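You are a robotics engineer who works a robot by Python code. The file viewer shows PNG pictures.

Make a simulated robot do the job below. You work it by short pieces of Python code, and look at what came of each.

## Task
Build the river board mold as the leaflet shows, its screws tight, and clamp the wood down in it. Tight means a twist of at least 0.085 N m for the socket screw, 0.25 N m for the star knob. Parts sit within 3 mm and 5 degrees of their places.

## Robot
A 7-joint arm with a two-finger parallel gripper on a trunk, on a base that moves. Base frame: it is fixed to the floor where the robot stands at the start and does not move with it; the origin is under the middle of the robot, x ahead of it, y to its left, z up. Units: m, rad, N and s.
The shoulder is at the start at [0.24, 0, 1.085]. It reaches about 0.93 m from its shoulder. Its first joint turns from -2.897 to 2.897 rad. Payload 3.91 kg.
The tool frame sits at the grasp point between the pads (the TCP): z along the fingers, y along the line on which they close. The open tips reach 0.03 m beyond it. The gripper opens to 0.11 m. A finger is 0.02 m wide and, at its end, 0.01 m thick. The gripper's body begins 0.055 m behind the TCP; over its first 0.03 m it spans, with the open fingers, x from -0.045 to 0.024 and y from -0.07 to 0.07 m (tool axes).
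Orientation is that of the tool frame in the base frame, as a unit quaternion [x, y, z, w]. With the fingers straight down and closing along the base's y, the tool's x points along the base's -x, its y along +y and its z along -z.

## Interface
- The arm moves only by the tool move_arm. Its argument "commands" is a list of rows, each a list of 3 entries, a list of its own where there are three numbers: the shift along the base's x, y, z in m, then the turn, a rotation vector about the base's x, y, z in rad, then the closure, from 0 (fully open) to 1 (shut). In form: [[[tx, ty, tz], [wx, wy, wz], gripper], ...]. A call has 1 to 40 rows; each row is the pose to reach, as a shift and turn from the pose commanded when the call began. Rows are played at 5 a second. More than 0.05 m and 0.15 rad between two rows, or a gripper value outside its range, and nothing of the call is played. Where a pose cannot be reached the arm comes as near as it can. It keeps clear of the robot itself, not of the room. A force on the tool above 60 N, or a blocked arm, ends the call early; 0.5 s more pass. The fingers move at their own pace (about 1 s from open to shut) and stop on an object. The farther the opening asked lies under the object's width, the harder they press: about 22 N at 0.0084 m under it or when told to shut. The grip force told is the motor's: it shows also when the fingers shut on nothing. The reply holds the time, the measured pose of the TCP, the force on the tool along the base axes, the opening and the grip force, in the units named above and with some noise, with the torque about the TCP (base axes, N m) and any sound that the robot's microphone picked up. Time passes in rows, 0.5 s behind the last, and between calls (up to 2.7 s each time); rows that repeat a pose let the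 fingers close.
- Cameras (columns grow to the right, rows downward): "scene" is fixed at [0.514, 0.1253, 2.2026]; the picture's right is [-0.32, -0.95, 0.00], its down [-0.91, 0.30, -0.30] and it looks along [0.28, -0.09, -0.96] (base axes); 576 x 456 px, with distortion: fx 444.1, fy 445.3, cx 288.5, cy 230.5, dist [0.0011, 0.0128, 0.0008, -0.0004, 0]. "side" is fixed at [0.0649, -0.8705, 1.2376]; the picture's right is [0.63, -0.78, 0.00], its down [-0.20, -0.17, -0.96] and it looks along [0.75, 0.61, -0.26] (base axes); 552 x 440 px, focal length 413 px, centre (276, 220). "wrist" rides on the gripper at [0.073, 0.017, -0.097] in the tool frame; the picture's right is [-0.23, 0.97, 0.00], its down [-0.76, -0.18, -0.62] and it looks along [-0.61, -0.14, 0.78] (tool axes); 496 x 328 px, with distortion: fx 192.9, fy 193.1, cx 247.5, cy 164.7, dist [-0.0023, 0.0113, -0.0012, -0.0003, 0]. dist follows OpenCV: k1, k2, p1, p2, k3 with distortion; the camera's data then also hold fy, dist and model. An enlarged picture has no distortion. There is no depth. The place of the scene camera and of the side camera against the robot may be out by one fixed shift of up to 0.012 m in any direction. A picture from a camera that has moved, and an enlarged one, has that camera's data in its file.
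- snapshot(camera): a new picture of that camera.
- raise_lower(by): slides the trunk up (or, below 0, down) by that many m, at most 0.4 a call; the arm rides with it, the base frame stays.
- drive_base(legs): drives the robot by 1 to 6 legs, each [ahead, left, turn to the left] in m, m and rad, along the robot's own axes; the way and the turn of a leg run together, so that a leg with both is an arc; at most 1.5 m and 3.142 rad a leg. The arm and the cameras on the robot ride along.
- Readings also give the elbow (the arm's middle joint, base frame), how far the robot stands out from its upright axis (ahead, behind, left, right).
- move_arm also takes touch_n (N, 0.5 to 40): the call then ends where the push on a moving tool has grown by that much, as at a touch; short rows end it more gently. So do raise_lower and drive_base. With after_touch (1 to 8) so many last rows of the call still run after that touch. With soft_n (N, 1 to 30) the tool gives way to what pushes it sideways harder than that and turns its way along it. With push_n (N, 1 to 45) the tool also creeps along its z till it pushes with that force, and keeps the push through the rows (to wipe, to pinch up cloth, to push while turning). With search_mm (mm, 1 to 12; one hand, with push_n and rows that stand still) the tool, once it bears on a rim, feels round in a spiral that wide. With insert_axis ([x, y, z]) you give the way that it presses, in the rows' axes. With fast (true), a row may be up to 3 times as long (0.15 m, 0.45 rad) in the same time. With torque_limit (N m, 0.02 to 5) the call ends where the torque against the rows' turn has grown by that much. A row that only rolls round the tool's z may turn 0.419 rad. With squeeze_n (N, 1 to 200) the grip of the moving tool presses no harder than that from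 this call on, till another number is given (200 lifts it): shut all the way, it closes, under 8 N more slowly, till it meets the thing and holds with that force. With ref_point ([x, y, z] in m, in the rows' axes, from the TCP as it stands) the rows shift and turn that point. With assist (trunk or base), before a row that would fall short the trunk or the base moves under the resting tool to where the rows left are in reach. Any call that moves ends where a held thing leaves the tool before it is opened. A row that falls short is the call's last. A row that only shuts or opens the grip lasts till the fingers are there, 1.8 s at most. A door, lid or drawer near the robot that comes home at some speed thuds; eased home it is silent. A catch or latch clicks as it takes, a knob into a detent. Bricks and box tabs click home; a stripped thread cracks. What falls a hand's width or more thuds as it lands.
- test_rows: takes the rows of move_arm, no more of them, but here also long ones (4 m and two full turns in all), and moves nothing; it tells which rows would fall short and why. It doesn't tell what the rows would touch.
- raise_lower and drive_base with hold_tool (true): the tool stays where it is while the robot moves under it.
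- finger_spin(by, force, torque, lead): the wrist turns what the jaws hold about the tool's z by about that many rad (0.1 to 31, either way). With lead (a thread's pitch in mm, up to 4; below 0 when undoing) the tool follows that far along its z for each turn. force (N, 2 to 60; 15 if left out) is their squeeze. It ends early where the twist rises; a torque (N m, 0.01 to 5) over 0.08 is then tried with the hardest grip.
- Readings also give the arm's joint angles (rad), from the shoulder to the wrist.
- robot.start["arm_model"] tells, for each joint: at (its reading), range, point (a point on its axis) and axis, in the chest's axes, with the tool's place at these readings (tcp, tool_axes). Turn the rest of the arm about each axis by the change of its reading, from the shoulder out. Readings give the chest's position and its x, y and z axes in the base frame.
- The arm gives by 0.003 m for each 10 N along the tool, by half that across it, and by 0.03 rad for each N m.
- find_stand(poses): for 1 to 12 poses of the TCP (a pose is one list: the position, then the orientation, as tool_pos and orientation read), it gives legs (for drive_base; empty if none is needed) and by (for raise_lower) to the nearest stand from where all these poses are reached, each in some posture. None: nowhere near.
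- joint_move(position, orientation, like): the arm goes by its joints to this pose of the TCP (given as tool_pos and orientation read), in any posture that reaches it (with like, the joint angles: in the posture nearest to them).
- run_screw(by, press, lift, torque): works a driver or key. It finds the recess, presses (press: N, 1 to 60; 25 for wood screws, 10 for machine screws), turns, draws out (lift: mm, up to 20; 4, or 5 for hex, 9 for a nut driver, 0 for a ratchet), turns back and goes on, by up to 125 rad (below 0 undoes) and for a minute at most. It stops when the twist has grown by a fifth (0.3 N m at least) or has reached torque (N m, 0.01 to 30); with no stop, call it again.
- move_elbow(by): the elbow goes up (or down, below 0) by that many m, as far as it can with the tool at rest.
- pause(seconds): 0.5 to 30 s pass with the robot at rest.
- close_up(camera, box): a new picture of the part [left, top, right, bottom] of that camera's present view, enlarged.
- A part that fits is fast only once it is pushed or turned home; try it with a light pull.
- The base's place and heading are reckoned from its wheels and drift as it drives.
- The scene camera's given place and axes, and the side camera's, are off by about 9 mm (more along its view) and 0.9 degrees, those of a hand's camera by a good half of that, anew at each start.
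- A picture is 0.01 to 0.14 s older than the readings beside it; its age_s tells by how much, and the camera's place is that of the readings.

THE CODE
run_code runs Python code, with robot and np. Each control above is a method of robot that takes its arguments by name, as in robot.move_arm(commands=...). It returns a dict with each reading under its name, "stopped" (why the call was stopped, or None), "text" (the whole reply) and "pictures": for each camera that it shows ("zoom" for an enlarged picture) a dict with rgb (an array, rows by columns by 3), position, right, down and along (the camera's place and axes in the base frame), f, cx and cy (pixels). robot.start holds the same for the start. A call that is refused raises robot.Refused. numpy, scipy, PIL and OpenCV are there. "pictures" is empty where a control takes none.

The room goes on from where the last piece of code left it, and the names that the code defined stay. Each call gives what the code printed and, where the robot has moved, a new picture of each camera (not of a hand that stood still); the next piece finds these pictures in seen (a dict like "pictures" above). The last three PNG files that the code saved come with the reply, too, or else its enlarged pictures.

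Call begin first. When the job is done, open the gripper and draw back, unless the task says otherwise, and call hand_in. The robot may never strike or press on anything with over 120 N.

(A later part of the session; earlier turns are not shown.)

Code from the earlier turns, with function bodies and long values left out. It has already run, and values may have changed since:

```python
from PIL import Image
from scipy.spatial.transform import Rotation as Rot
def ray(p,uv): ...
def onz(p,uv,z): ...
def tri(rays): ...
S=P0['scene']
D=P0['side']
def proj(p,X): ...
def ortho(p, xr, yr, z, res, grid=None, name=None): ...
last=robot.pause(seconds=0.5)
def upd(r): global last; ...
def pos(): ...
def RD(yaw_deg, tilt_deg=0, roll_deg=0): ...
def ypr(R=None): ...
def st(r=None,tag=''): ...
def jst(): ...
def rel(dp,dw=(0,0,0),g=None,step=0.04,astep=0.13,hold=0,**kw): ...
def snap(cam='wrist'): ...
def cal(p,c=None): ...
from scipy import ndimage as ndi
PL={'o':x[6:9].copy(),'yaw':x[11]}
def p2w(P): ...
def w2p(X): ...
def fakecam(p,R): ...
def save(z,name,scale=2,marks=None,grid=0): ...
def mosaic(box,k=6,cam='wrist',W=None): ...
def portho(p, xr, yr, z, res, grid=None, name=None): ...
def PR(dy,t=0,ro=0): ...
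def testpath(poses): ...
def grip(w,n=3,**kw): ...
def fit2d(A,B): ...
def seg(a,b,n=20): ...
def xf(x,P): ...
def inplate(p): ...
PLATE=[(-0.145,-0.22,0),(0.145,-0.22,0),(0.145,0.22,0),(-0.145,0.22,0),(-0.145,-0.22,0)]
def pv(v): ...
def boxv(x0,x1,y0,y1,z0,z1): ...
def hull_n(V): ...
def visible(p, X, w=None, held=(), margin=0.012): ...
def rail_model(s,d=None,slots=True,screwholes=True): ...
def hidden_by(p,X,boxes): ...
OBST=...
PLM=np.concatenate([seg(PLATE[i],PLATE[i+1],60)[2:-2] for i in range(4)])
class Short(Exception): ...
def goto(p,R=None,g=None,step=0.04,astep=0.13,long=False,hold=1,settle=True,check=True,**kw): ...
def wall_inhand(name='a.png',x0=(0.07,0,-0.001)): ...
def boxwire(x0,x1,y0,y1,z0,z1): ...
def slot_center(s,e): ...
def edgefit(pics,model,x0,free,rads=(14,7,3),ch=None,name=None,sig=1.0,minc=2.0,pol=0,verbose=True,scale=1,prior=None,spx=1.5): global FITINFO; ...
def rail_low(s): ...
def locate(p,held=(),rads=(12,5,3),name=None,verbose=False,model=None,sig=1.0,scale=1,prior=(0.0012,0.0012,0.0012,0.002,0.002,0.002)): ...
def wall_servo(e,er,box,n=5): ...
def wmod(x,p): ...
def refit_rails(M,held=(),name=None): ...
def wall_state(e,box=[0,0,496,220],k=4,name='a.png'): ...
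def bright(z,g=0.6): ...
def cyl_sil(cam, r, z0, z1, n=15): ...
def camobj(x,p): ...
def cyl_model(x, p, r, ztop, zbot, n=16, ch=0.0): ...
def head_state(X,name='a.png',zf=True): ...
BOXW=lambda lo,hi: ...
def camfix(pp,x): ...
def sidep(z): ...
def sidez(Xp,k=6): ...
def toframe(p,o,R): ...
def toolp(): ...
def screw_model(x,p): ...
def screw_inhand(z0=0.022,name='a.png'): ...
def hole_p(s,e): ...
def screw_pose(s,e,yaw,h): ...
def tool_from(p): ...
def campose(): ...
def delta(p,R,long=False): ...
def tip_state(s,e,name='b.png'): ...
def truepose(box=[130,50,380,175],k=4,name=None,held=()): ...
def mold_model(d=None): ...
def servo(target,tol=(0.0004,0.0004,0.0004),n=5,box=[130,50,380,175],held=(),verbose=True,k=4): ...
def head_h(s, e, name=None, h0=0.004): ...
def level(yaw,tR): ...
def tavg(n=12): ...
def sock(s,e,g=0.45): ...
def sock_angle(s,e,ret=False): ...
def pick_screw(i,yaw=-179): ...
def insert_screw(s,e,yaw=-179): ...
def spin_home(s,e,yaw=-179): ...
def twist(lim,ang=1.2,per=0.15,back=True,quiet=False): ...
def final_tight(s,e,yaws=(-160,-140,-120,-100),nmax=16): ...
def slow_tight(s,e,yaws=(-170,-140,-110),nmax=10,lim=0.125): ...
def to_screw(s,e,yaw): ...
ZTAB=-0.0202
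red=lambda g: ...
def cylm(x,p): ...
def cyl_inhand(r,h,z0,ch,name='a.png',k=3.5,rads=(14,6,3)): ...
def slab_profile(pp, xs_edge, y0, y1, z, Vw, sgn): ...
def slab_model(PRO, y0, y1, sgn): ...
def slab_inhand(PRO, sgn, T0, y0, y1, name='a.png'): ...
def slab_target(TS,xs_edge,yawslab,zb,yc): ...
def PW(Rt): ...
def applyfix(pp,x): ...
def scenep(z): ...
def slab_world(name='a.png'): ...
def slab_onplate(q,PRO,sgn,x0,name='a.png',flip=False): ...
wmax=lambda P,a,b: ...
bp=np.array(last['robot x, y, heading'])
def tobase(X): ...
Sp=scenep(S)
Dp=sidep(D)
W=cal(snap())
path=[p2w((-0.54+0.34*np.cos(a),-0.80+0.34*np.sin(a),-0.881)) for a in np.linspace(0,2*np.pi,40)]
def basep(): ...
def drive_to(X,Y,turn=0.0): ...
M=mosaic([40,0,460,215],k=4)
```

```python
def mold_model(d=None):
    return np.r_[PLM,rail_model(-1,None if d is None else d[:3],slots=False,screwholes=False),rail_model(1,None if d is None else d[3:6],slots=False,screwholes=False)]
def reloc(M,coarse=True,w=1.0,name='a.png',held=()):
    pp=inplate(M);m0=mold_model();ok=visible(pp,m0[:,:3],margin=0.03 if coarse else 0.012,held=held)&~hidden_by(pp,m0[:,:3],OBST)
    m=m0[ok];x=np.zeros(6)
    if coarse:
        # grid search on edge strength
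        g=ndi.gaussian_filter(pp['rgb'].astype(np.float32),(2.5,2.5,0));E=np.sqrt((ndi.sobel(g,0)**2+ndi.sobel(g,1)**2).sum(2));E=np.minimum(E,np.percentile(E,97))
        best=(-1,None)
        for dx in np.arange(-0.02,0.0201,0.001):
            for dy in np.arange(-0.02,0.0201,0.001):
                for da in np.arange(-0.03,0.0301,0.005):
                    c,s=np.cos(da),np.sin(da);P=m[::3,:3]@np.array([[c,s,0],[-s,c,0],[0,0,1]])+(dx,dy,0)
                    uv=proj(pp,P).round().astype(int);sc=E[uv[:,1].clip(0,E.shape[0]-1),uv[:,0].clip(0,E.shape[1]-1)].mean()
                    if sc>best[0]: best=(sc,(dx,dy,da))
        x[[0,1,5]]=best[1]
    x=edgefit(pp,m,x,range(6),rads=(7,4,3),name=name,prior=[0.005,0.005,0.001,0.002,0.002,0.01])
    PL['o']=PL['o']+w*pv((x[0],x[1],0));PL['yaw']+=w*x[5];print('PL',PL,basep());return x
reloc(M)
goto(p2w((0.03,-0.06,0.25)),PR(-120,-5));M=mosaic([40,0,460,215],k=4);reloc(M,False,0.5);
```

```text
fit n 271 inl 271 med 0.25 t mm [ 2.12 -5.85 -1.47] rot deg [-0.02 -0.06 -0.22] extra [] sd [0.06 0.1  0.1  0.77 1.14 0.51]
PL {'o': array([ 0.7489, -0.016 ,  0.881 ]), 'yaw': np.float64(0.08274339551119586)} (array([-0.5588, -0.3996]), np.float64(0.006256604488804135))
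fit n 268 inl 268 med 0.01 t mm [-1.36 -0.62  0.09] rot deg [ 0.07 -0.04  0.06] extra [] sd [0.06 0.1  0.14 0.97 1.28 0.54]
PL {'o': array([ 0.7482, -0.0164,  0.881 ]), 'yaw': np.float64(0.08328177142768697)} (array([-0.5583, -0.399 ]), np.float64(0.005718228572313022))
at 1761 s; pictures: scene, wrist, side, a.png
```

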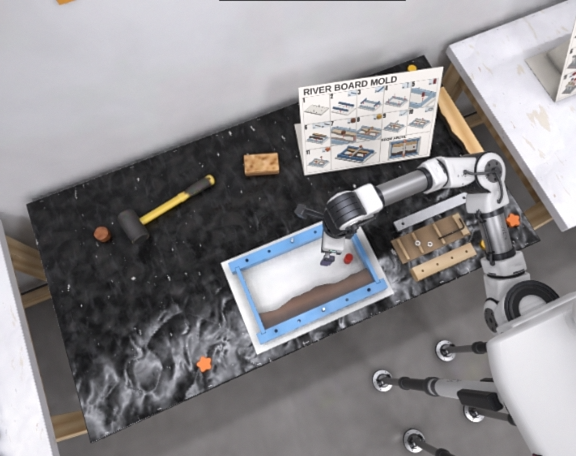

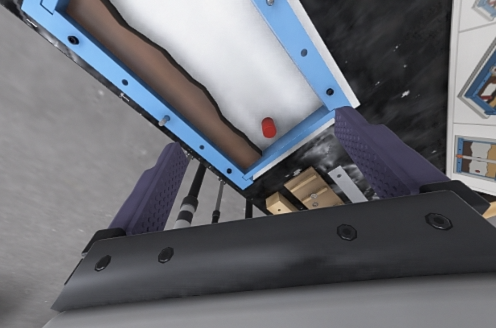

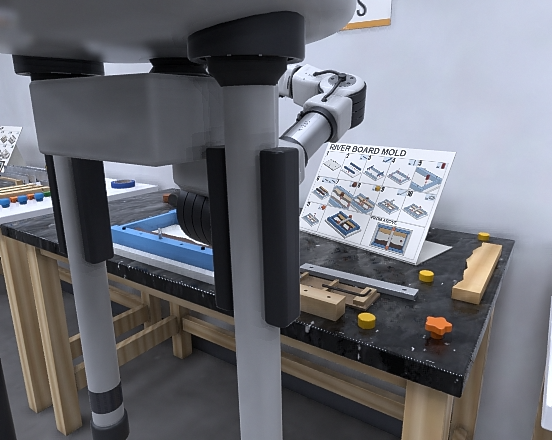

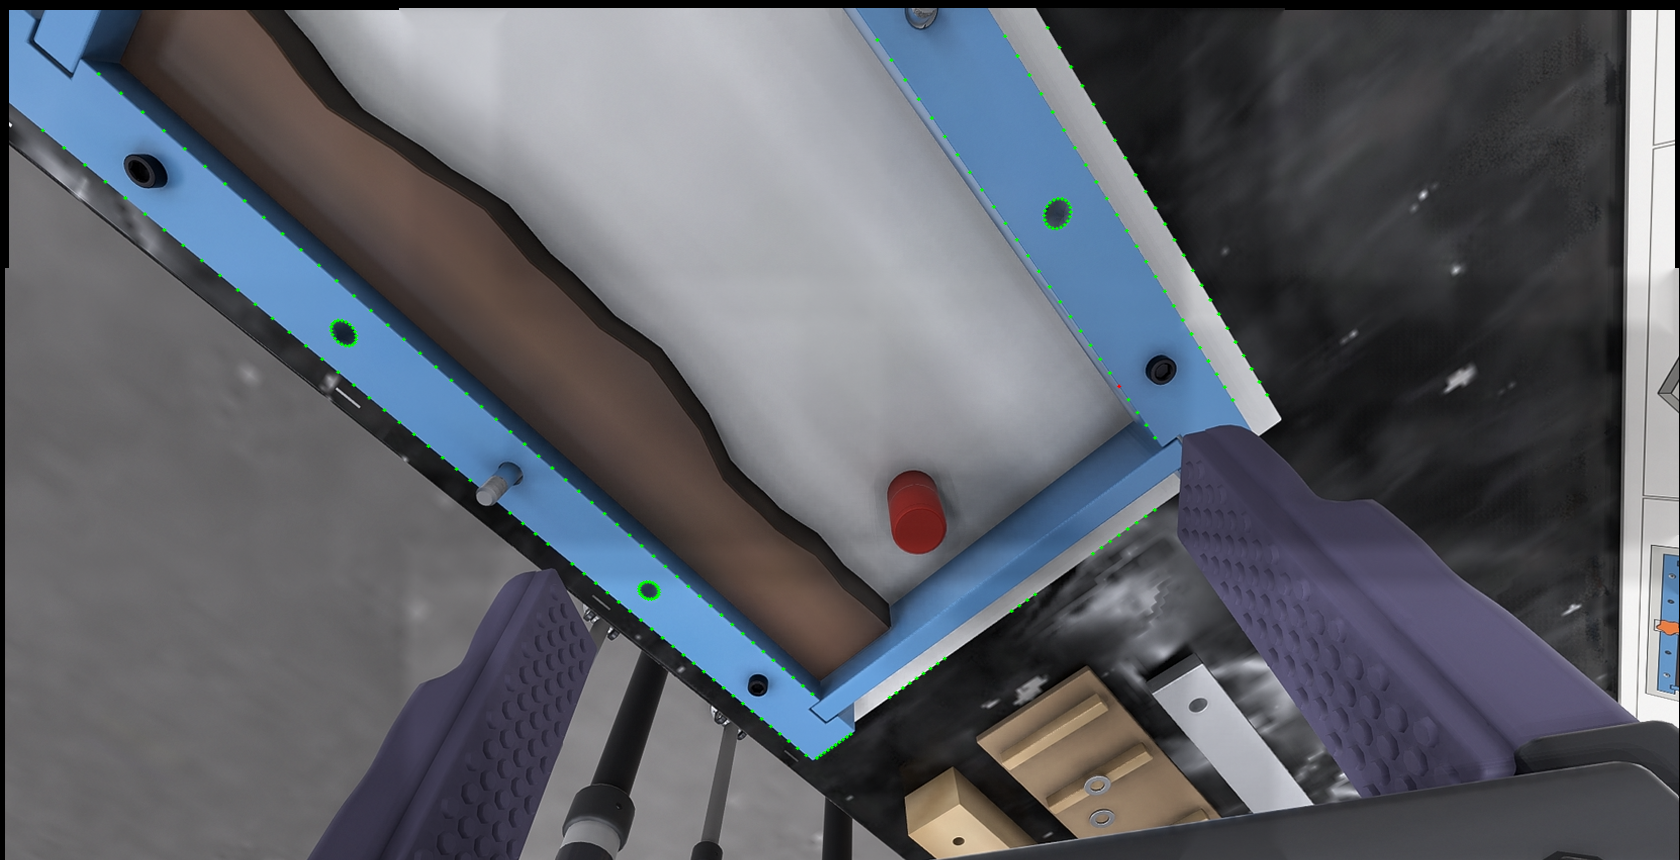

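```python
LEAF=np.array([[0.4572,-0.1668,0.2472],[0.3583,-0.5769,0.2433],[0.2145,-0.546,-0.019],[0.3158,-0.1351,-0.0186]])
uu,vv=np.meshgrid(np.linspace(0,1,45),np.linspace(0,1,32));uu=uu.reshape(-1,1);vv=vv.reshape(-1,1)
LP=(LEAF[0]*(1-uu)+LEAF[1]*uu)*(1-vv)+(LEAF[3]*(1-uu)+LEAF[2]*uu)*vv
GP=np.r_[boxv(-0.045,0.024,-0.07,0.07,-0.115,-0.055),boxv(-0.01,0.01,-0.07,0.07,-0.055,0.03),boxv(0.055,0.1,-0.01,0.045,-0.125,-0.08),boxv(-0.045,0.024,0,0,-0.115,-0.055)]
def leafclear(pp_,Rp):
    P=Rp.apply(GP)+pp_;d=np.linalg.norm(P[:,None]-LP[None],axis=2).min()
    wr=np.array([pp_+Rp.apply((0,0,-z)) for z in (0.135,0.17,0.205)]);return round(float(d),3),round(float(np.linalg.norm(wr[:,None]-LP[None],axis=2).min()),3)
pt=np.array((0.22,-0.68,0.20));print(leafclear(pt,RD(-90,-10)),proj(fakecam(pt,RD(-90,-10)),[(0.07,-0.697,0.005),(0.07,-0.645,0.005),(0.415,-0.645,0.005),(0.415,-0.697,0.005)]).round())
print(leafclear(np.array((0.24,-0.672,0.015)),RD(180)))
goto(p2w((0.06,-0.45,0.24)),PR(-90));goto(p2w((0.10,-0.68,0.22)),PR(-90,-5));goto(p2w(pt),PR(-90,-10));st();jst()
ML=mosaic([70,0,430,170],k=5)
portho(ML,(0.04,0.58),(-0.74,-0.56),0.005,0.0003,0.05,None).shape
im=portho(ML,(0.04,0.58),(-0.74,-0.56),0.005,0.0003,0.05,None);Image.fromarray(np.rot90(im)).save('a.png')
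```

```text
(0.101, 0.208) [[168. 131.]
 [154.  99.]
 [402.  37.]
 [396.  81.]]
(0.045, 0.124)
 t 1768.0 pos [1.025, -0.6758, 1.0854] ypr [-84.88 -10.    -0.12] F [-0.15, 0.25, -0.48] T [0.0, -0.02, -0.01] open 0.1101 gf 0.1 | stop: None 
q [1.084, 1.833, -1.419, 1.066, -1.229, 1.822, -1.508] elbow [0.6789, -0.7114, 1.1885] base [0.225, -0.4605, 0.089] trunk [-0.606, 0.077]
at 1768 s; pictures: scene, wrist, side, a.png
```

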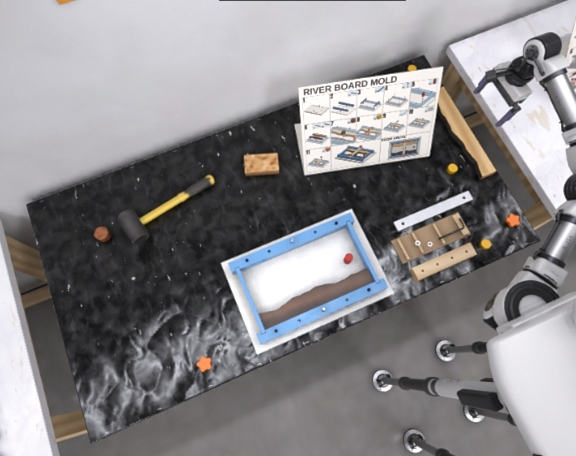

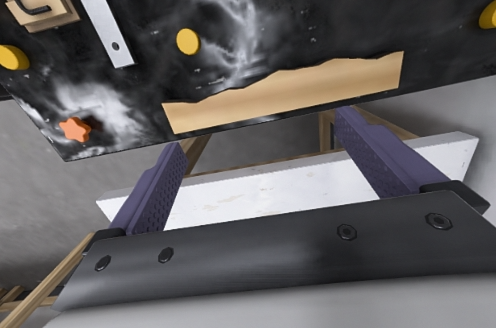

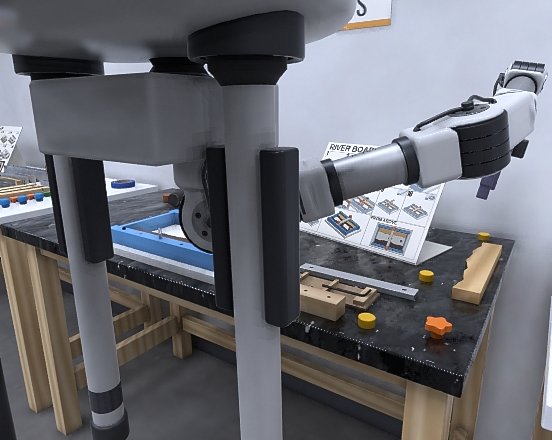

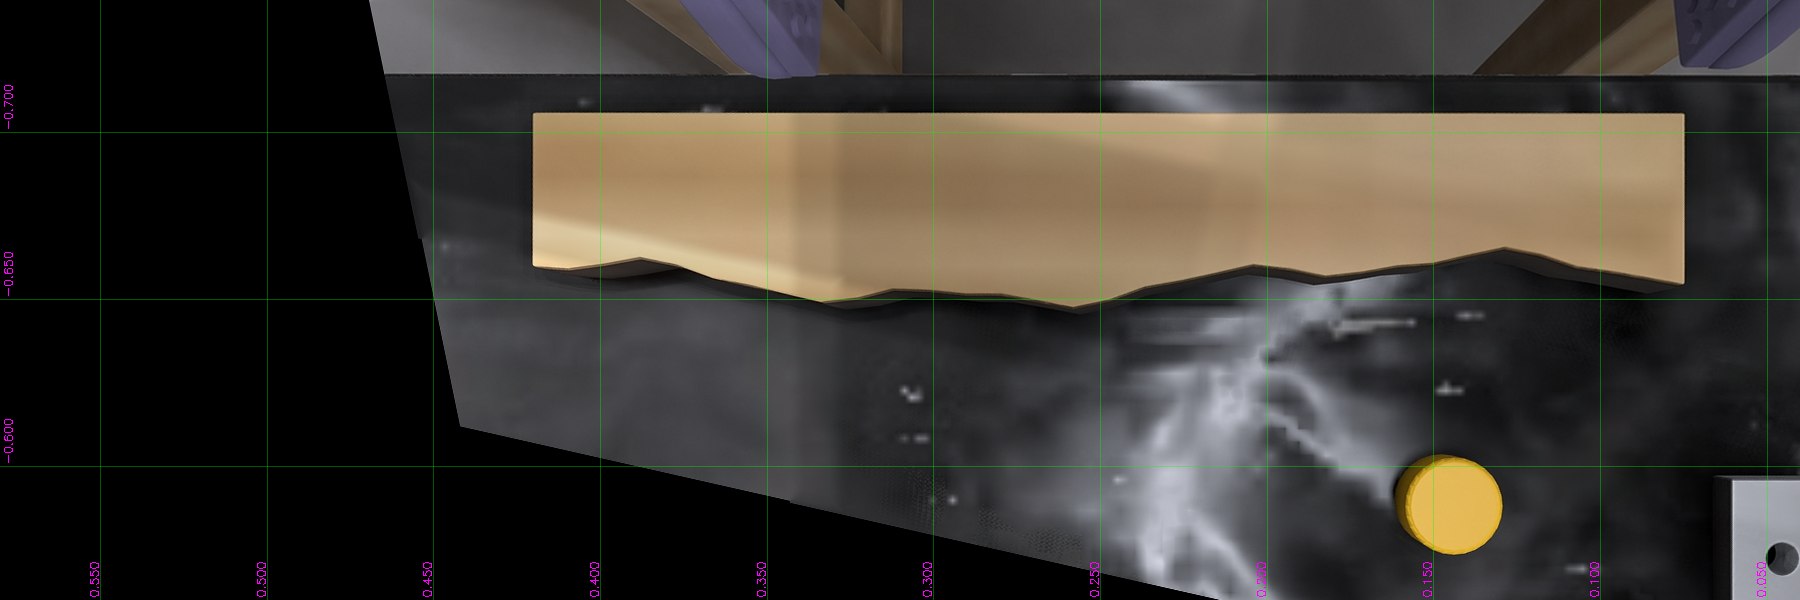

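```python
pp=inplate(ML);o=np.array([0.2475,-0.7056,0.005]);Rs=Rot.from_euler('z',-90,degrees=True)
ps=toframe(pp,o,Rs)
xl=edgefit(ps,lambda x,p:np.r_[seg((0,-0.16,0),(0,0.16,0),60),seg((-0.04,x[6],0),(-0.004,x[6],0),12),seg((-0.04,-x[6],0),(-0.004,-x[6],0),12)],[0,0,0,0,0,0,0.1726],[0,1,5,6],rads=(5,3))
o=o+Rs.apply(xl[:3]);Rs=Rs*Rot.from_euler('z',xl[5]);ps=toframe(pp,o,Rs)
V=np.array([(533,265),(568,269),(640,258),(677,265),(714,278),(821,302),(857,298),(893,289),(1002,294),(1074,307),(1110,299),(1145,287),(1253,264),(1326,276),(1433,263),(1505,247),(1540,254),(1577,267),(1684,284)],float)
Vs=Rs.inv().apply(np.c_[0.58-V[:,0]*0.0003,-0.74+V[:,1]*0.0003,np.full(len(V),0.005)]-o)
LIGHT=slab_profile(ps,0,-xl[6],xl[6],0,Vs[:,[1,0]],-1);print((LIGHT[::8]*1e3).round(1).tolist(),'com',(LIGHT[:,0]*LIGHT[:,1]).sum()/LIGHT[:,1].sum())
gl=np.array([0.254,-0.6765,0.015])
goto(p2w((0.20,-0.68,0.15)),PR(-135));goto(p2w(gl+(0,0,0.10)),PR(-180),g=1-0.078/0.11);st();jst()
print(testpath([(p2w(gl),-175),(p2w(gl+(0,0,0.06)),-175),(p2w((0.02,-0.66,0.15)),-175),(p2w((0.03,-0.45,0.16)),-175),(p2w((0.03,-0.40,0.16)),-85),(p2w((0.045,0,0.15)),-85),(p2w((0.045,0,0.035)),-85)]))
```

```text
fit n 84 inl 84 med 0.21 t mm [ 0.33 -0.    0.  ] rot deg [ 0.    0.   -0.05] extra [172.79] sd [0.07 0.1  0.68 0.1 ]
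[[-169.8, 50.6], [-153.8, 47.9], [-137.8, 45.1], [-121.8, 40.8], [-105.8, 42.9], [-89.8, 45.5], [-73.8, 47.9], [-57.8, 47.4], [-41.8, 45.7], [-25.8, 49.3], [-9.8, 52.5], [6.2, 57.3], [22.2, 56.0], [38.2, 54.1], [54.2, 53.0], [70.2, 54.1], [86.2, 56.7], [102.2, 53.0], [118.2, 49.7], [134.2, 44.6], [150.2, 45.1], [166.2, 46.5]] com 0.0034208688801056464
 t 1772.7 pos [1.0555, -0.6689, 0.9962] ypr [-175.3   -0.     0. ] F [0.21, 0.26, 0.02] T [0.01, 0.02, 0.0] open 0.078 gf 0.0 | stop: None 
q [1.021, 1.831, -1.658, 1.127, -1.3, 1.604, 0.103] elbow [0.6968, -0.7008, 1.1827] base [0.225, -0.4605, 0.089] trunk [-0.606, 0.077]
every row is in reach
at 1773 s; pictures: scene, wrist, side
```

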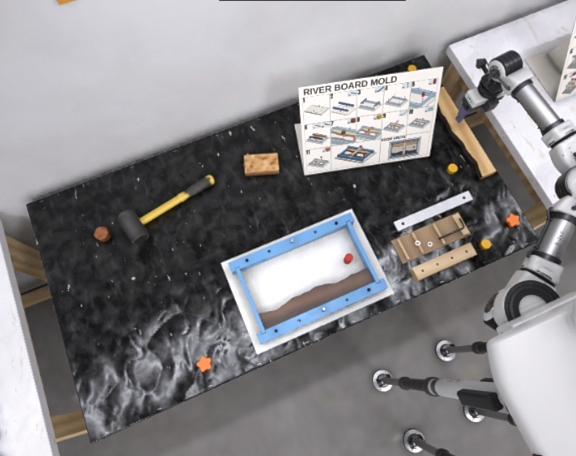

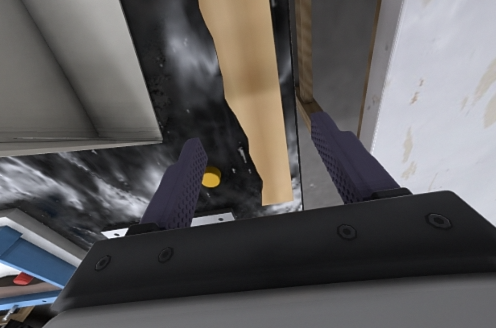

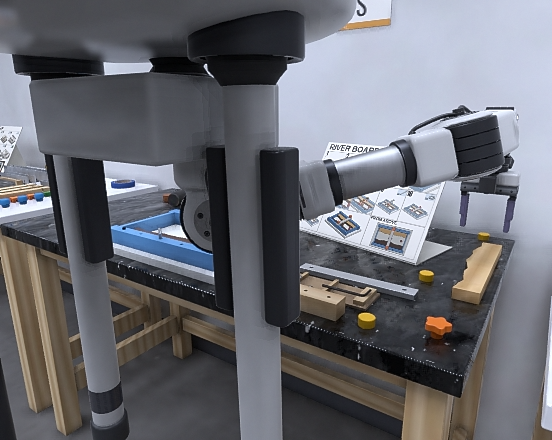

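```python
r=goto(p2w(gl+(0,0,0.04)),PR(-180),step=0.02,touch_n=4);assert not r['stopped']
r=goto(p2w(gl),PR(-180),step=0.01,touch_n=4);assert not r['stopped']
grip(0.0,4);st();assert 0.054<last['opening']<0.062
rel((0,0,0.03),step=0.008);upd(robot.pause(seconds=1));st()
goto(p2w((0.24,-0.675,0.125)),PR(-180),step=0.02)
goto(p2w((0.04,-0.665,0.13)),PR(-180),step=0.025);st();jst()
Rg=RD(-180);T0=(Rg.inv()*Rs,Rg.inv().apply(o-gl))
TS=slab_inhand(np.c_[LIGHT[:,0],LIGHT[:,1]+0.0005],-1,T0,-0.04,0.10);print(TS[1]*1e3,T0[1]*1e3)
```

```text
t 1780.1 pos [1.057, -0.6702, 0.8937] ypr [-175.3   -0.     0. ] F [-0.1, -0.03, 0.04] T [0.01, -0.03, -0.01] open 0.0583 gf 22.0 | stop: None 
 t 1782.3 pos [1.0583, -0.6691, 0.9247] ypr [-175.3   -0.     0. ] F [0.05, 0.0, -3.08] T [0.05, 0.0, -0.01] open 0.0583 gf 22.0 | stop: None 
 t 1787.1 pos [0.8428, -0.6756, 1.0119] ypr [-174.73   -0.36   -0.33] F [0.18, 0.1, -2.7] T [0.07, 0.04, 0.02] open 0.0583 gf 21.9 | stop: None 
q [1.66, 1.883, -1.443, 1.944, -1.23, 1.562, 0.298] elbow [0.4952, -0.7803, 1.2064] base [0.225, -0.4605, 0.089] trunk [-0.606, 0.077]
fit n 45 inl 45 med 0.4 t mm [-0.   -0.29  1.23] rot deg [-0.32  0.05  0.4 ] extra [] sd [0.09 0.96 0.32 5.54 4.93 1.59]
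[-6.7889 29.4265  8.7655] [-6.5029 29.4278 10.    ]
at 1787 s; pictures: scene, wrist, side, a.png
```

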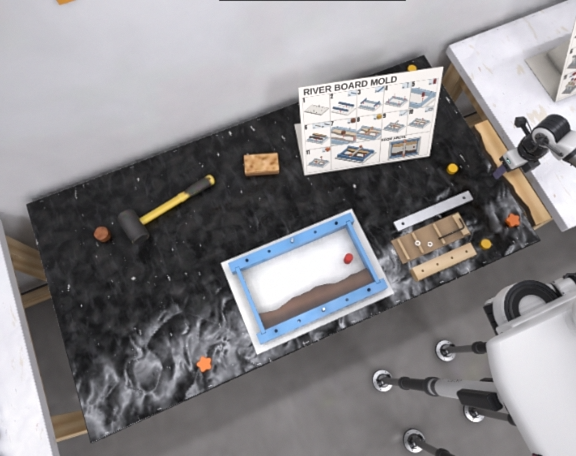

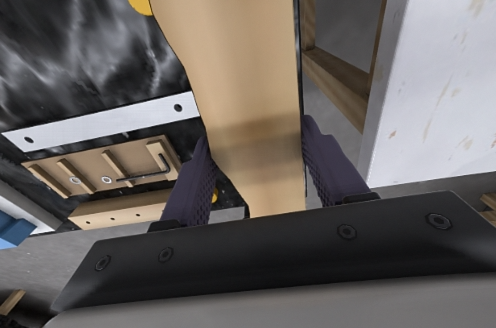

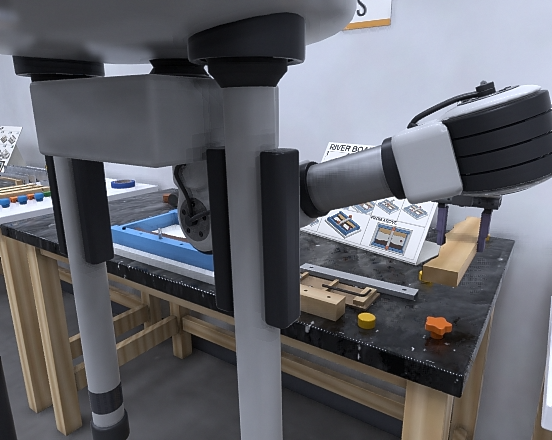

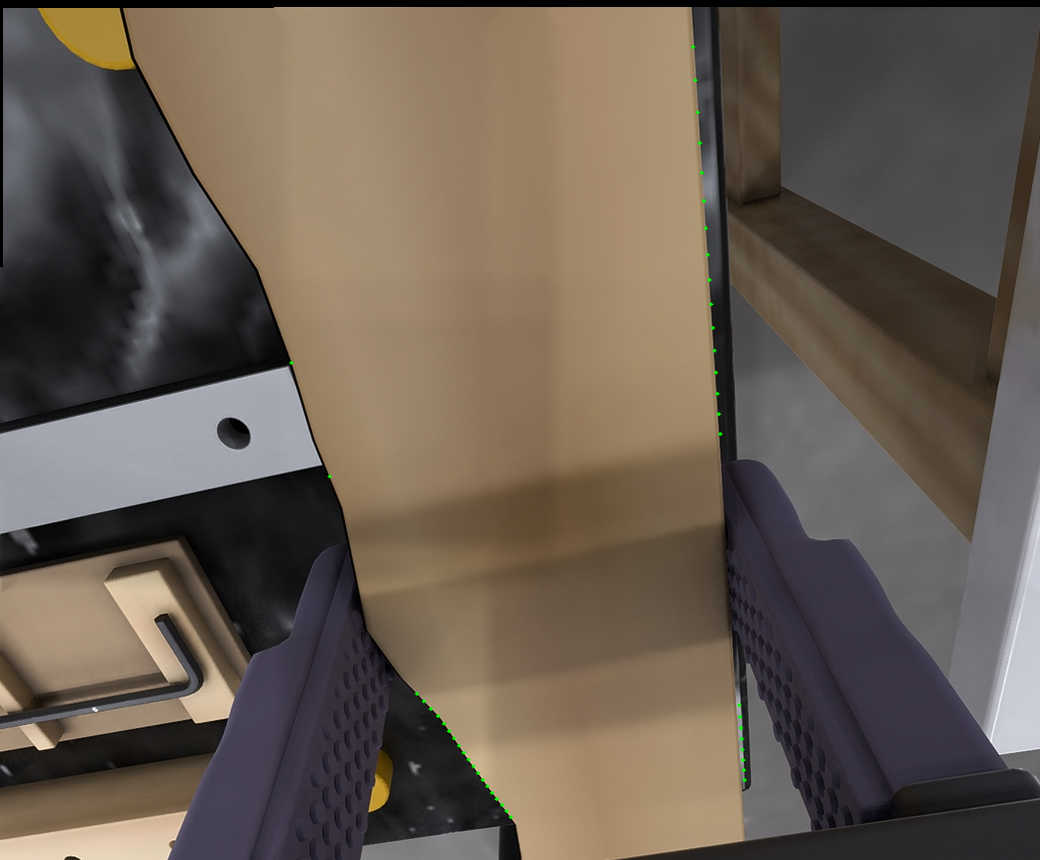

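```python
TSl=(T0[0]*Rot.from_euler('z',0.4,degrees=True),TS[1])
goto(p2w((0.04,-0.60,0.135)),PR(-90),step=0.02,astep=0.1)
tg,Rt=slab_target(TSl,0.074,0,0.10,-0.0004);print(tg,ypr(Rt))
goto(p2w(tg),PW(Rt),step=0.03)
tg,Rt=slab_target(TSl,0.074,0,0.05,-0.0004);goto(p2w(tg),PW(Rt),step=0.01);st();jst()
def slab_world2(name='a.png'):
    q=scenep(mosaic([225,215,375,315],k=6,cam='scene'))
    M=mosaic([0,0,496,215],k=3);tp,tR,_=locate(M,model=mold_model(),held=[boxv(-0.18,0.17,-0.031,0.031,0.008,0.035)],name='b.png');n0=dict(FITINFO)
    o=tp+tR.apply(TSl[1]);Rw=tR*TSl[0];e=Rw.as_euler('xyz');L=0.1727
    mod=np.r_[seg((0,0.05,0),(0,L-0.002,0),40),seg((-0.002,L,0),(-0.043,L,0),25),seg((-0.002,-L,0),(-0.048,-L,0),25),seg((0,-0.10,0),(0,-L+0.002,0),25)]
    x=edgefit(q,mod,np.r_[o,e],[0,1,5],rads=(6,3,2),name=name,minc=3.0)
    print('by wrist',o*1e3,np.degrees(e),n0['inl'],'ends',(xf(x,[[-0.025,L,-0.025],[-0.025,-L,-0.025]])*1e3).round(1).tolist());return x
xsw=slab_world2()
```

```text
[0.0446 0.0066 0.1338] [-90.3473  -0.       0.    ]
 t 1798.7 pos [0.7925, -0.0074, 0.9633] ypr [-85.7    0.25   0.07] F [-0.07, -0.23, -2.93] T [0.01, 0.0, -0.03] open 0.0583 gf 21.8 | stop: None 
q [-0.026, 1.855, -1.651, 1.609, -1.292, 1.487, 0.051] elbow [0.804, -0.371, 1.1921] base [0.225, -0.4605, 0.089] trunk [-0.606, 0.077]
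fit n 112 inl 112 med 0.22 t mm [72.37 -1.12 74.02] rot deg [-0.24 -0.11 -0.35] extra [] sd [0.11 0.11 0.82]
by wrist [73.0093 -1.532  74.0225] [-0.2388 -0.1079 -0.1448] 71 ends [[48.5, 171.6, 48.3], [46.4, -173.8, 49.7]]
at 1799 s; pictures: scene, wrist, side, b.png, a.png
```

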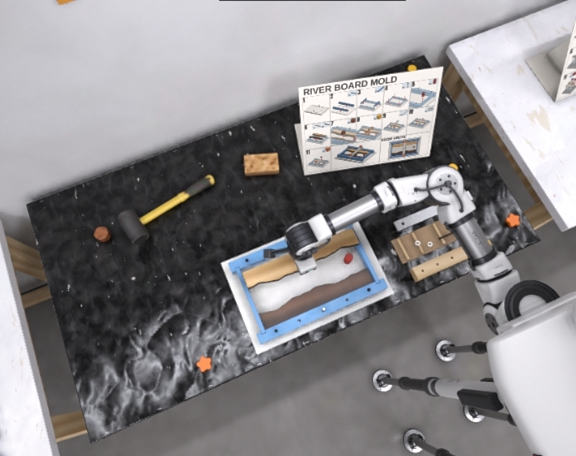

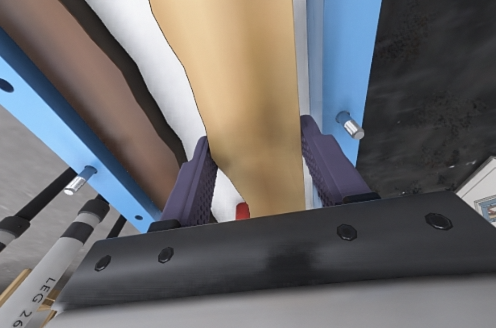

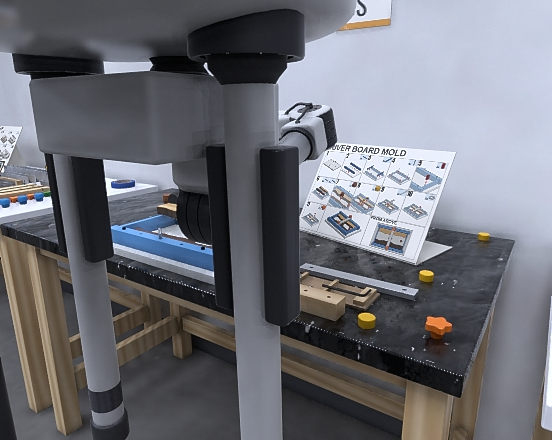

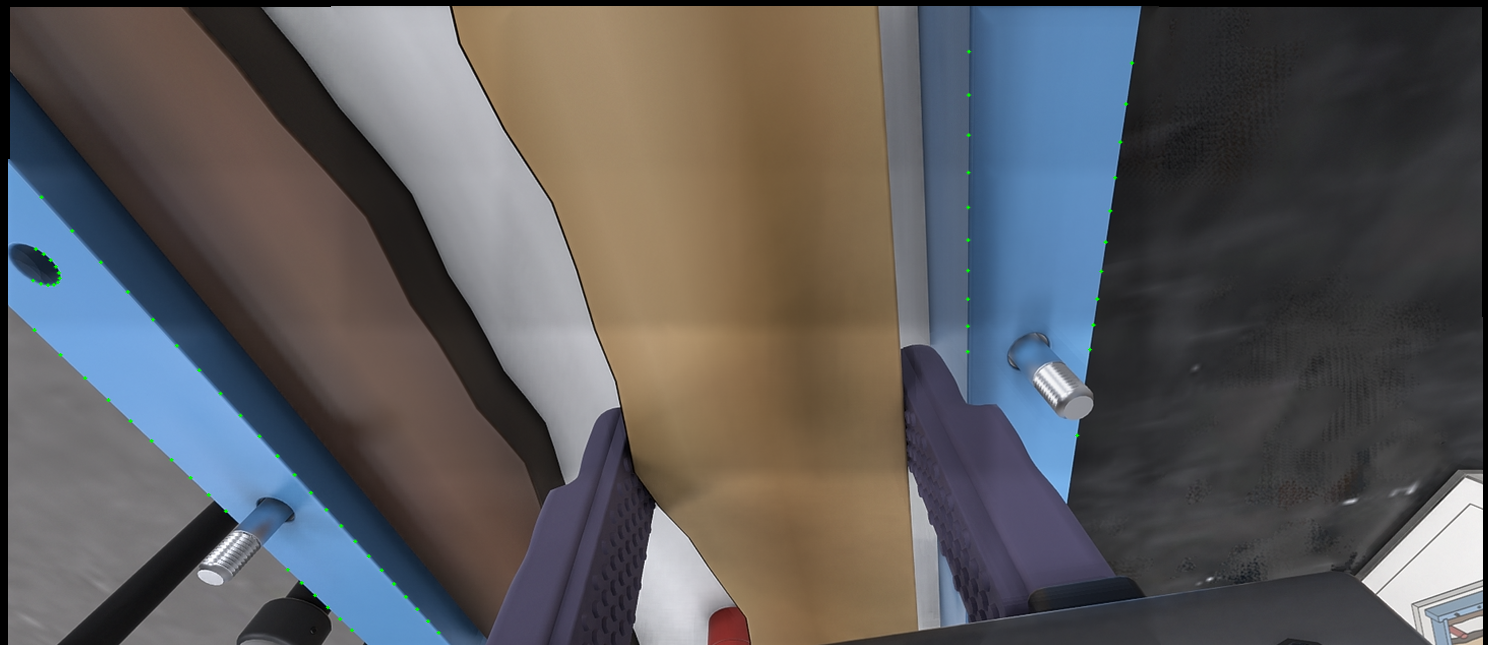

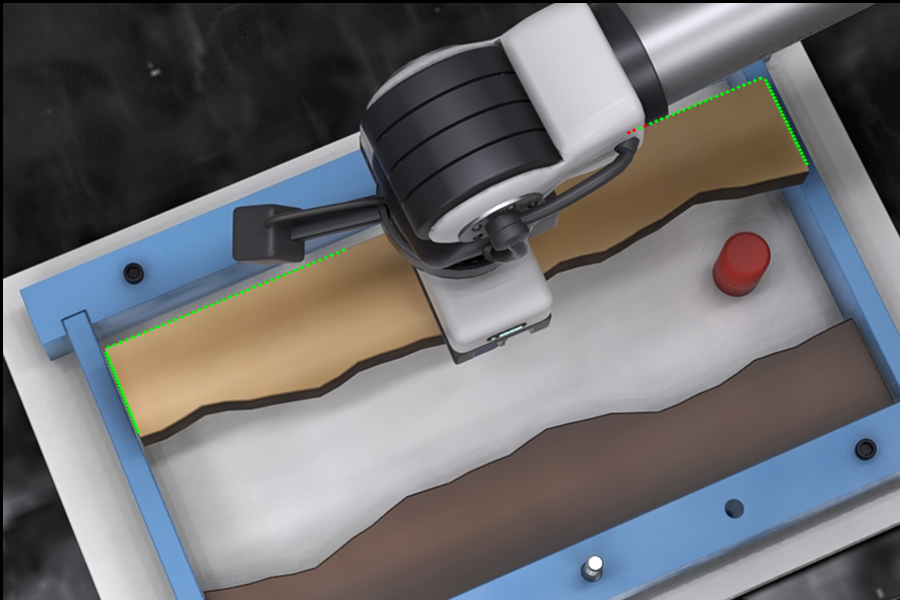

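```python
rel(pv((0.0012,0.0008,-0.004)),(0,0,np.radians(0.3)),hold=1);upd(robot.pause(seconds=0.5))
xsw=slab_world2()
assert abs(xsw[1]+0.0004)<0.0011
r=rel(pv((0,-(xsw[1]+0.0004)*0.6,-0.012)),step=0.001,touch_n=2.5);st();assert not r['stopped']
r=rel((0,0,-0.037),step=0.002,touch_n=6);st();upd(robot.pause(seconds=0.5));st()
tp,tR=tool_from(inplate(cal(snap())));so=tp+tR.apply(TSl[1]);print('slab origin',so*1e3)
assert so[2]<0.0275
rel((0,0,-0.0008),hold=1);grip(0.0645);st()
r=rel((0,0,0.03),step=0.004,touch_n=3);st();assert not r['stopped']
rel((0,0,0.06));
for a in np.arange(0.03,0.056,0.002): print(round(a,3),[round(wmax(LIGHT,s*a+c,s*(a+0.01)+c)*1e3,1) for c in (0.0,0.01,0.02) for s in (1,-1)])
```

```text
fit n 111 inl 110 med 0.26 t mm [73.91  0.04 69.54] rot deg [-0.02 -0.1  -0.11] extra [] sd [0.11 0.12 0.85]
by wrist [74.6487 -0.3223 69.5379] [-0.0202 -0.0956  0.1655] 57 ends [[49.3, 172.8, 44.4], [48.6, -172.6, 44.6]]
 t 1803.1 pos [0.7932, -0.0065, 0.9479] ypr [-85.54   0.08   0.08] F [-0.7, -1.1, -2.4] T [0.01, 0.03, -0.02] open 0.0583 gf 22.2 | stop: None 
 t 1807.8 pos [0.7918, -0.0063, 0.9153] ypr [-85.54   0.08   0.08] F [0.6, -0.6, -2.0] T [0.11, 0.06, -0.02] open 0.0583 gf 21.7 | stop: stopped in row 19: the force on the tool changed by as much as was asked; the commanded pose now lies on the row's line, as far along as the tool got 
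 t 1808.3 pos [0.7918, -0.0062, 0.9153] ypr [-85.54   0.08   0.08] F [-0.07, 0.25, -2.56] T [0.03, 0.0, -0.03] open 0.0583 gf 21.6 | stop: None 
slab origin [73.545  -0.1901 24.1901]
 t 1809.9 pos [0.7907, -0.0066, 0.9141] ypr [-85.54   0.08   0.08] F [0.26, -0.36, 0.22] T [0.02, -0.05, 0.01] open 0.064 gf 0.0 | stop: None 
 t 1812.0 pos [0.7921, -0.0066, 0.9438] ypr [-85.54   0.08   0.08] F [-0.2, 0.6, 0.2] T [0.03, 0.01, 0.01] open 0.064 gf 0.0 | stop: None 
0.03 [np.float64(54.6), np.float64(48.4), np.float64(54.2), np.float64(50.4), np.float64(53.4), np.float64(52.4)]
0.032 [np.float64(54.2), np.float64(48.0), np.float64(54.2), np.float64(50.0), np.float64(53.2), np.float64(51.9)]
0.034 [np.float64(54.2), np.float64(47.5), np.float64(54.1), np.float64(49.6), np.float64(53.0), np.float64(51.5)]
0.036 [np.float64(54.2), np.float64(46.9), np.float64(53.9), np.float64(49.2), np.float64(53.1), np.float64(51.2)]
0.038 [np.float64(54.2), np.float64(46.5), np.float64(53.7), np.float64(48.8), np.float64(53.5), np.float64(50.8)]
0.04 [np.float64(54.2), np.float64(46.2), np.float64(53.4), np.float64(48.4), np.float64(54.0), np.float64(50.4)]
0.042 [np.float64(54.2), np.float64(46.4), np.float64(53.2), np.float64(48.0), np.float64(54.6), np.float64(50.0)]
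0.044 [np.float64(54.1), np.float64(46.6), np.float64(53.0), np.float64(47.5), np.float64(55.1), np.float64(49.6)]
0.046 [np.float64(53.9), np.float64(47.0), np.float64(53.1), np.float64(46.9), np.float64(55.5), np.float64(49.2)]
0.048 [np.float64(53.7), np.float64(47.4), np.float64(53.5), np.float64(46.5), np.float64(55.7), np.float64(48.8)]
0.05 [np.float64(53.4), np.float64(47.9), np.float64(54.0), np.float64(46.2), np.float64(56.0), np.float64(48.4)]
0.052 [np.float64(53.2), np.float64(48.3), np.float64(54.6), np.float64(46.4), np.float64(56.2), np.float64(48.0)]
0.054 [np.float64(53.0), np.float64(48.5), np.float64(55.1), np.float64(46.6), np.float64(56.4), np.float64(47.5)]
at 1813 s; pictures: scene, wrist, side, b.png, a.png
```

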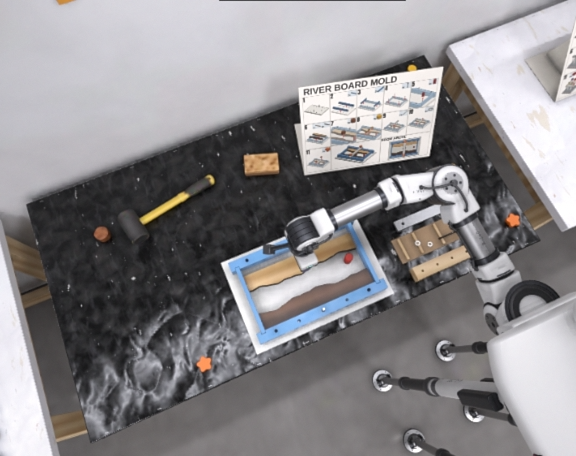

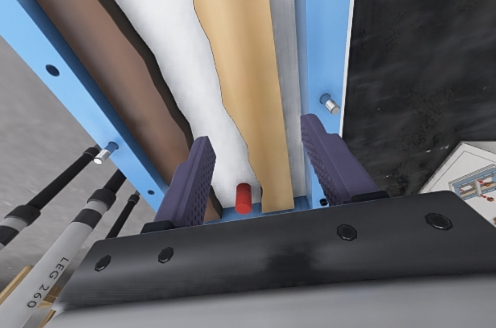

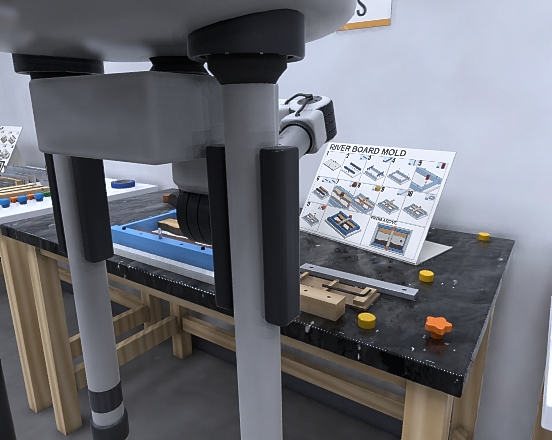

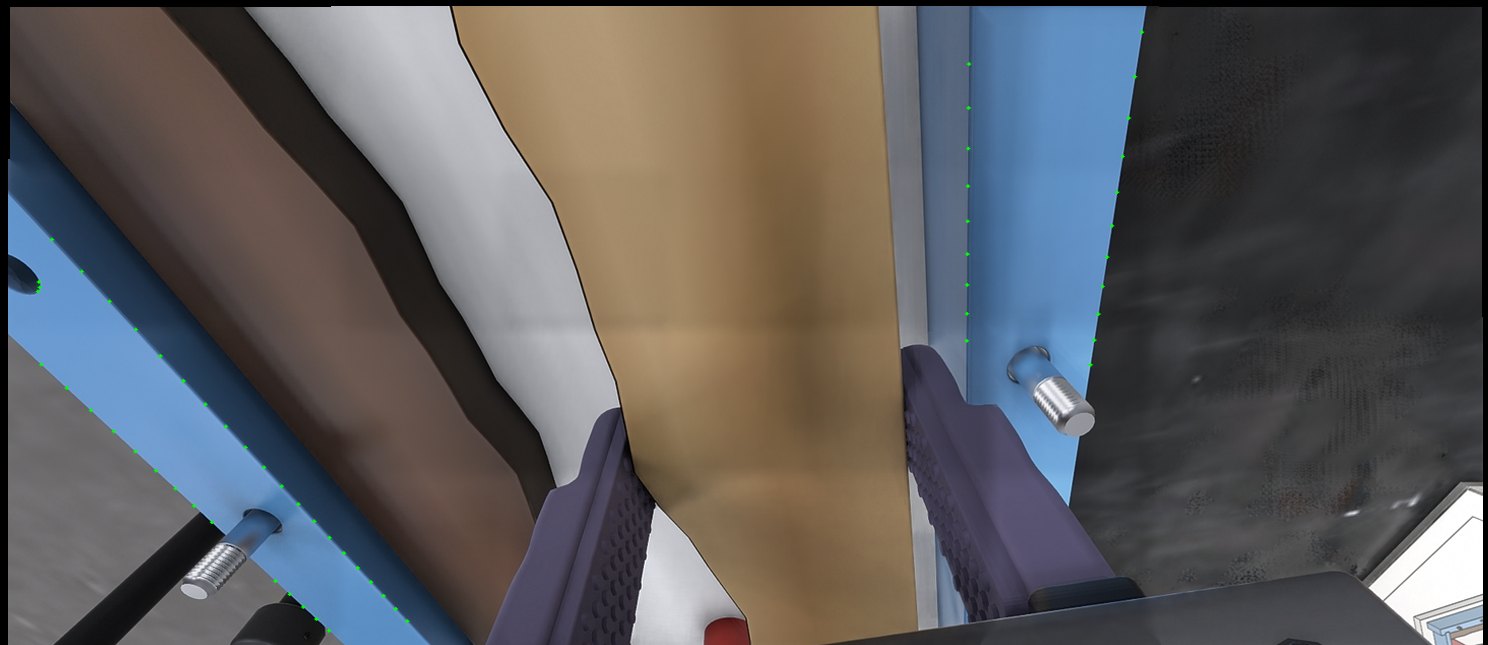

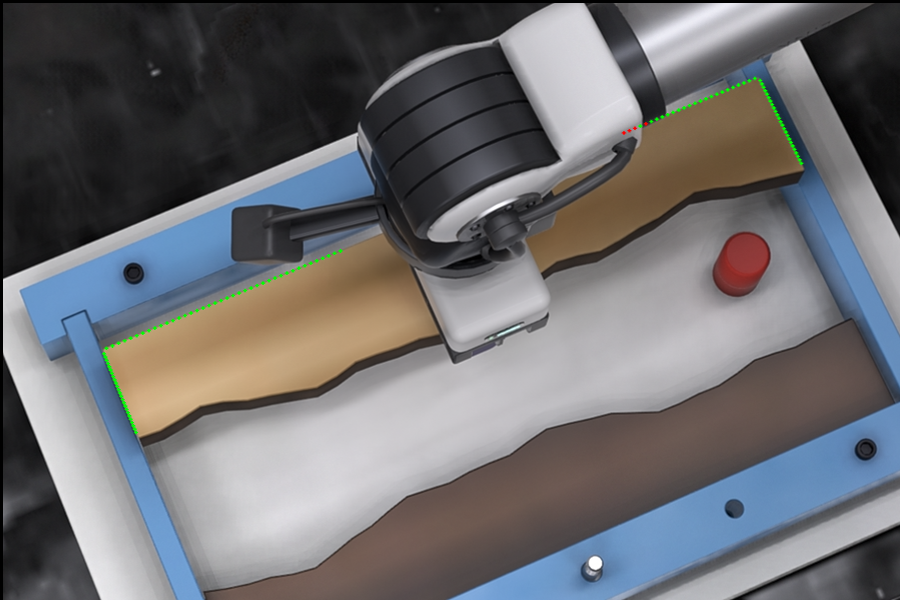

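```python
R=PR(2.86)
goto(p2w((0.005,0.0,0.11)),R,g=1-0.100/0.11);jst()
r=goto(p2w((0.005,0.0,0.05)),R,step=0.02,touch_n=4);assert not r['stopped']
r=goto(p2w((0.005,0.0,0.0345)),R,step=0.01,touch_n=4);assert not r['stopped']
r=rel(pv((0.037,0,0)),step=0.0015,touch_n=7);st();print(w2p(pos())*1e3)
rel(pv((-0.008,0,0)),step=0.004);rel((0,0,0.03),step=0.01);rel((0,0,0.09))
goto(p2w((0.0,-0.01,0.24)),PR(13,-8),g=0.0);st()
OBST.append(((0.036,-0.174,0),(0.096,0.174,0.0255)))
M=mosaic([20,0,476,215],k=4)
tp,tR,q=locate(M,model=mold_model(),rads=(8,4,3));print(FITINFO,tp*1e3)
im=ortho(q,(-0.13,0.13),(-0.2,0.2),0.025,0.0003,0.025,'a.png')
```

```text
q [-0.012, 1.784, -1.491, 1.71, -1.349, 1.621, -1.45] elbow [0.8101, -0.3719, 1.1722] base [0.225, -0.4605, 0.089] trunk [-0.608, 0.075]
 t 1826.4 pos [0.7821, -0.0125, 0.9135] ypr [ 7.8  -0.45  0.15] F [-2.9, -0.4, 0.1] T [0.03, 0.01, 0.1] open 0.1003 gf 0.1 | stop: stopped in row 23: the force on the tool changed by as much as was asked; the commanded pose now lies on the row's line, as far along as the tool got 
[34.0942  1.0641 32.5283]
 t 1830.9 pos [0.7481, -0.0275, 1.1211] ypr [18.01 -7.75  0.18] F [0.28, -0.5, 0.18] T [-0.01, 0.02, 0.0] open 0.11 gf 0.0 | stop: None 
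{'n': 250, 'inl': 250, 'sd': array([0.0003, 0.0003, 0.0001, 0.0009, 0.0011, 0.0005])} [ -0.3351  -9.5864 239.5691]
at 1831 s; pictures: scene, wrist, side, a.png
```

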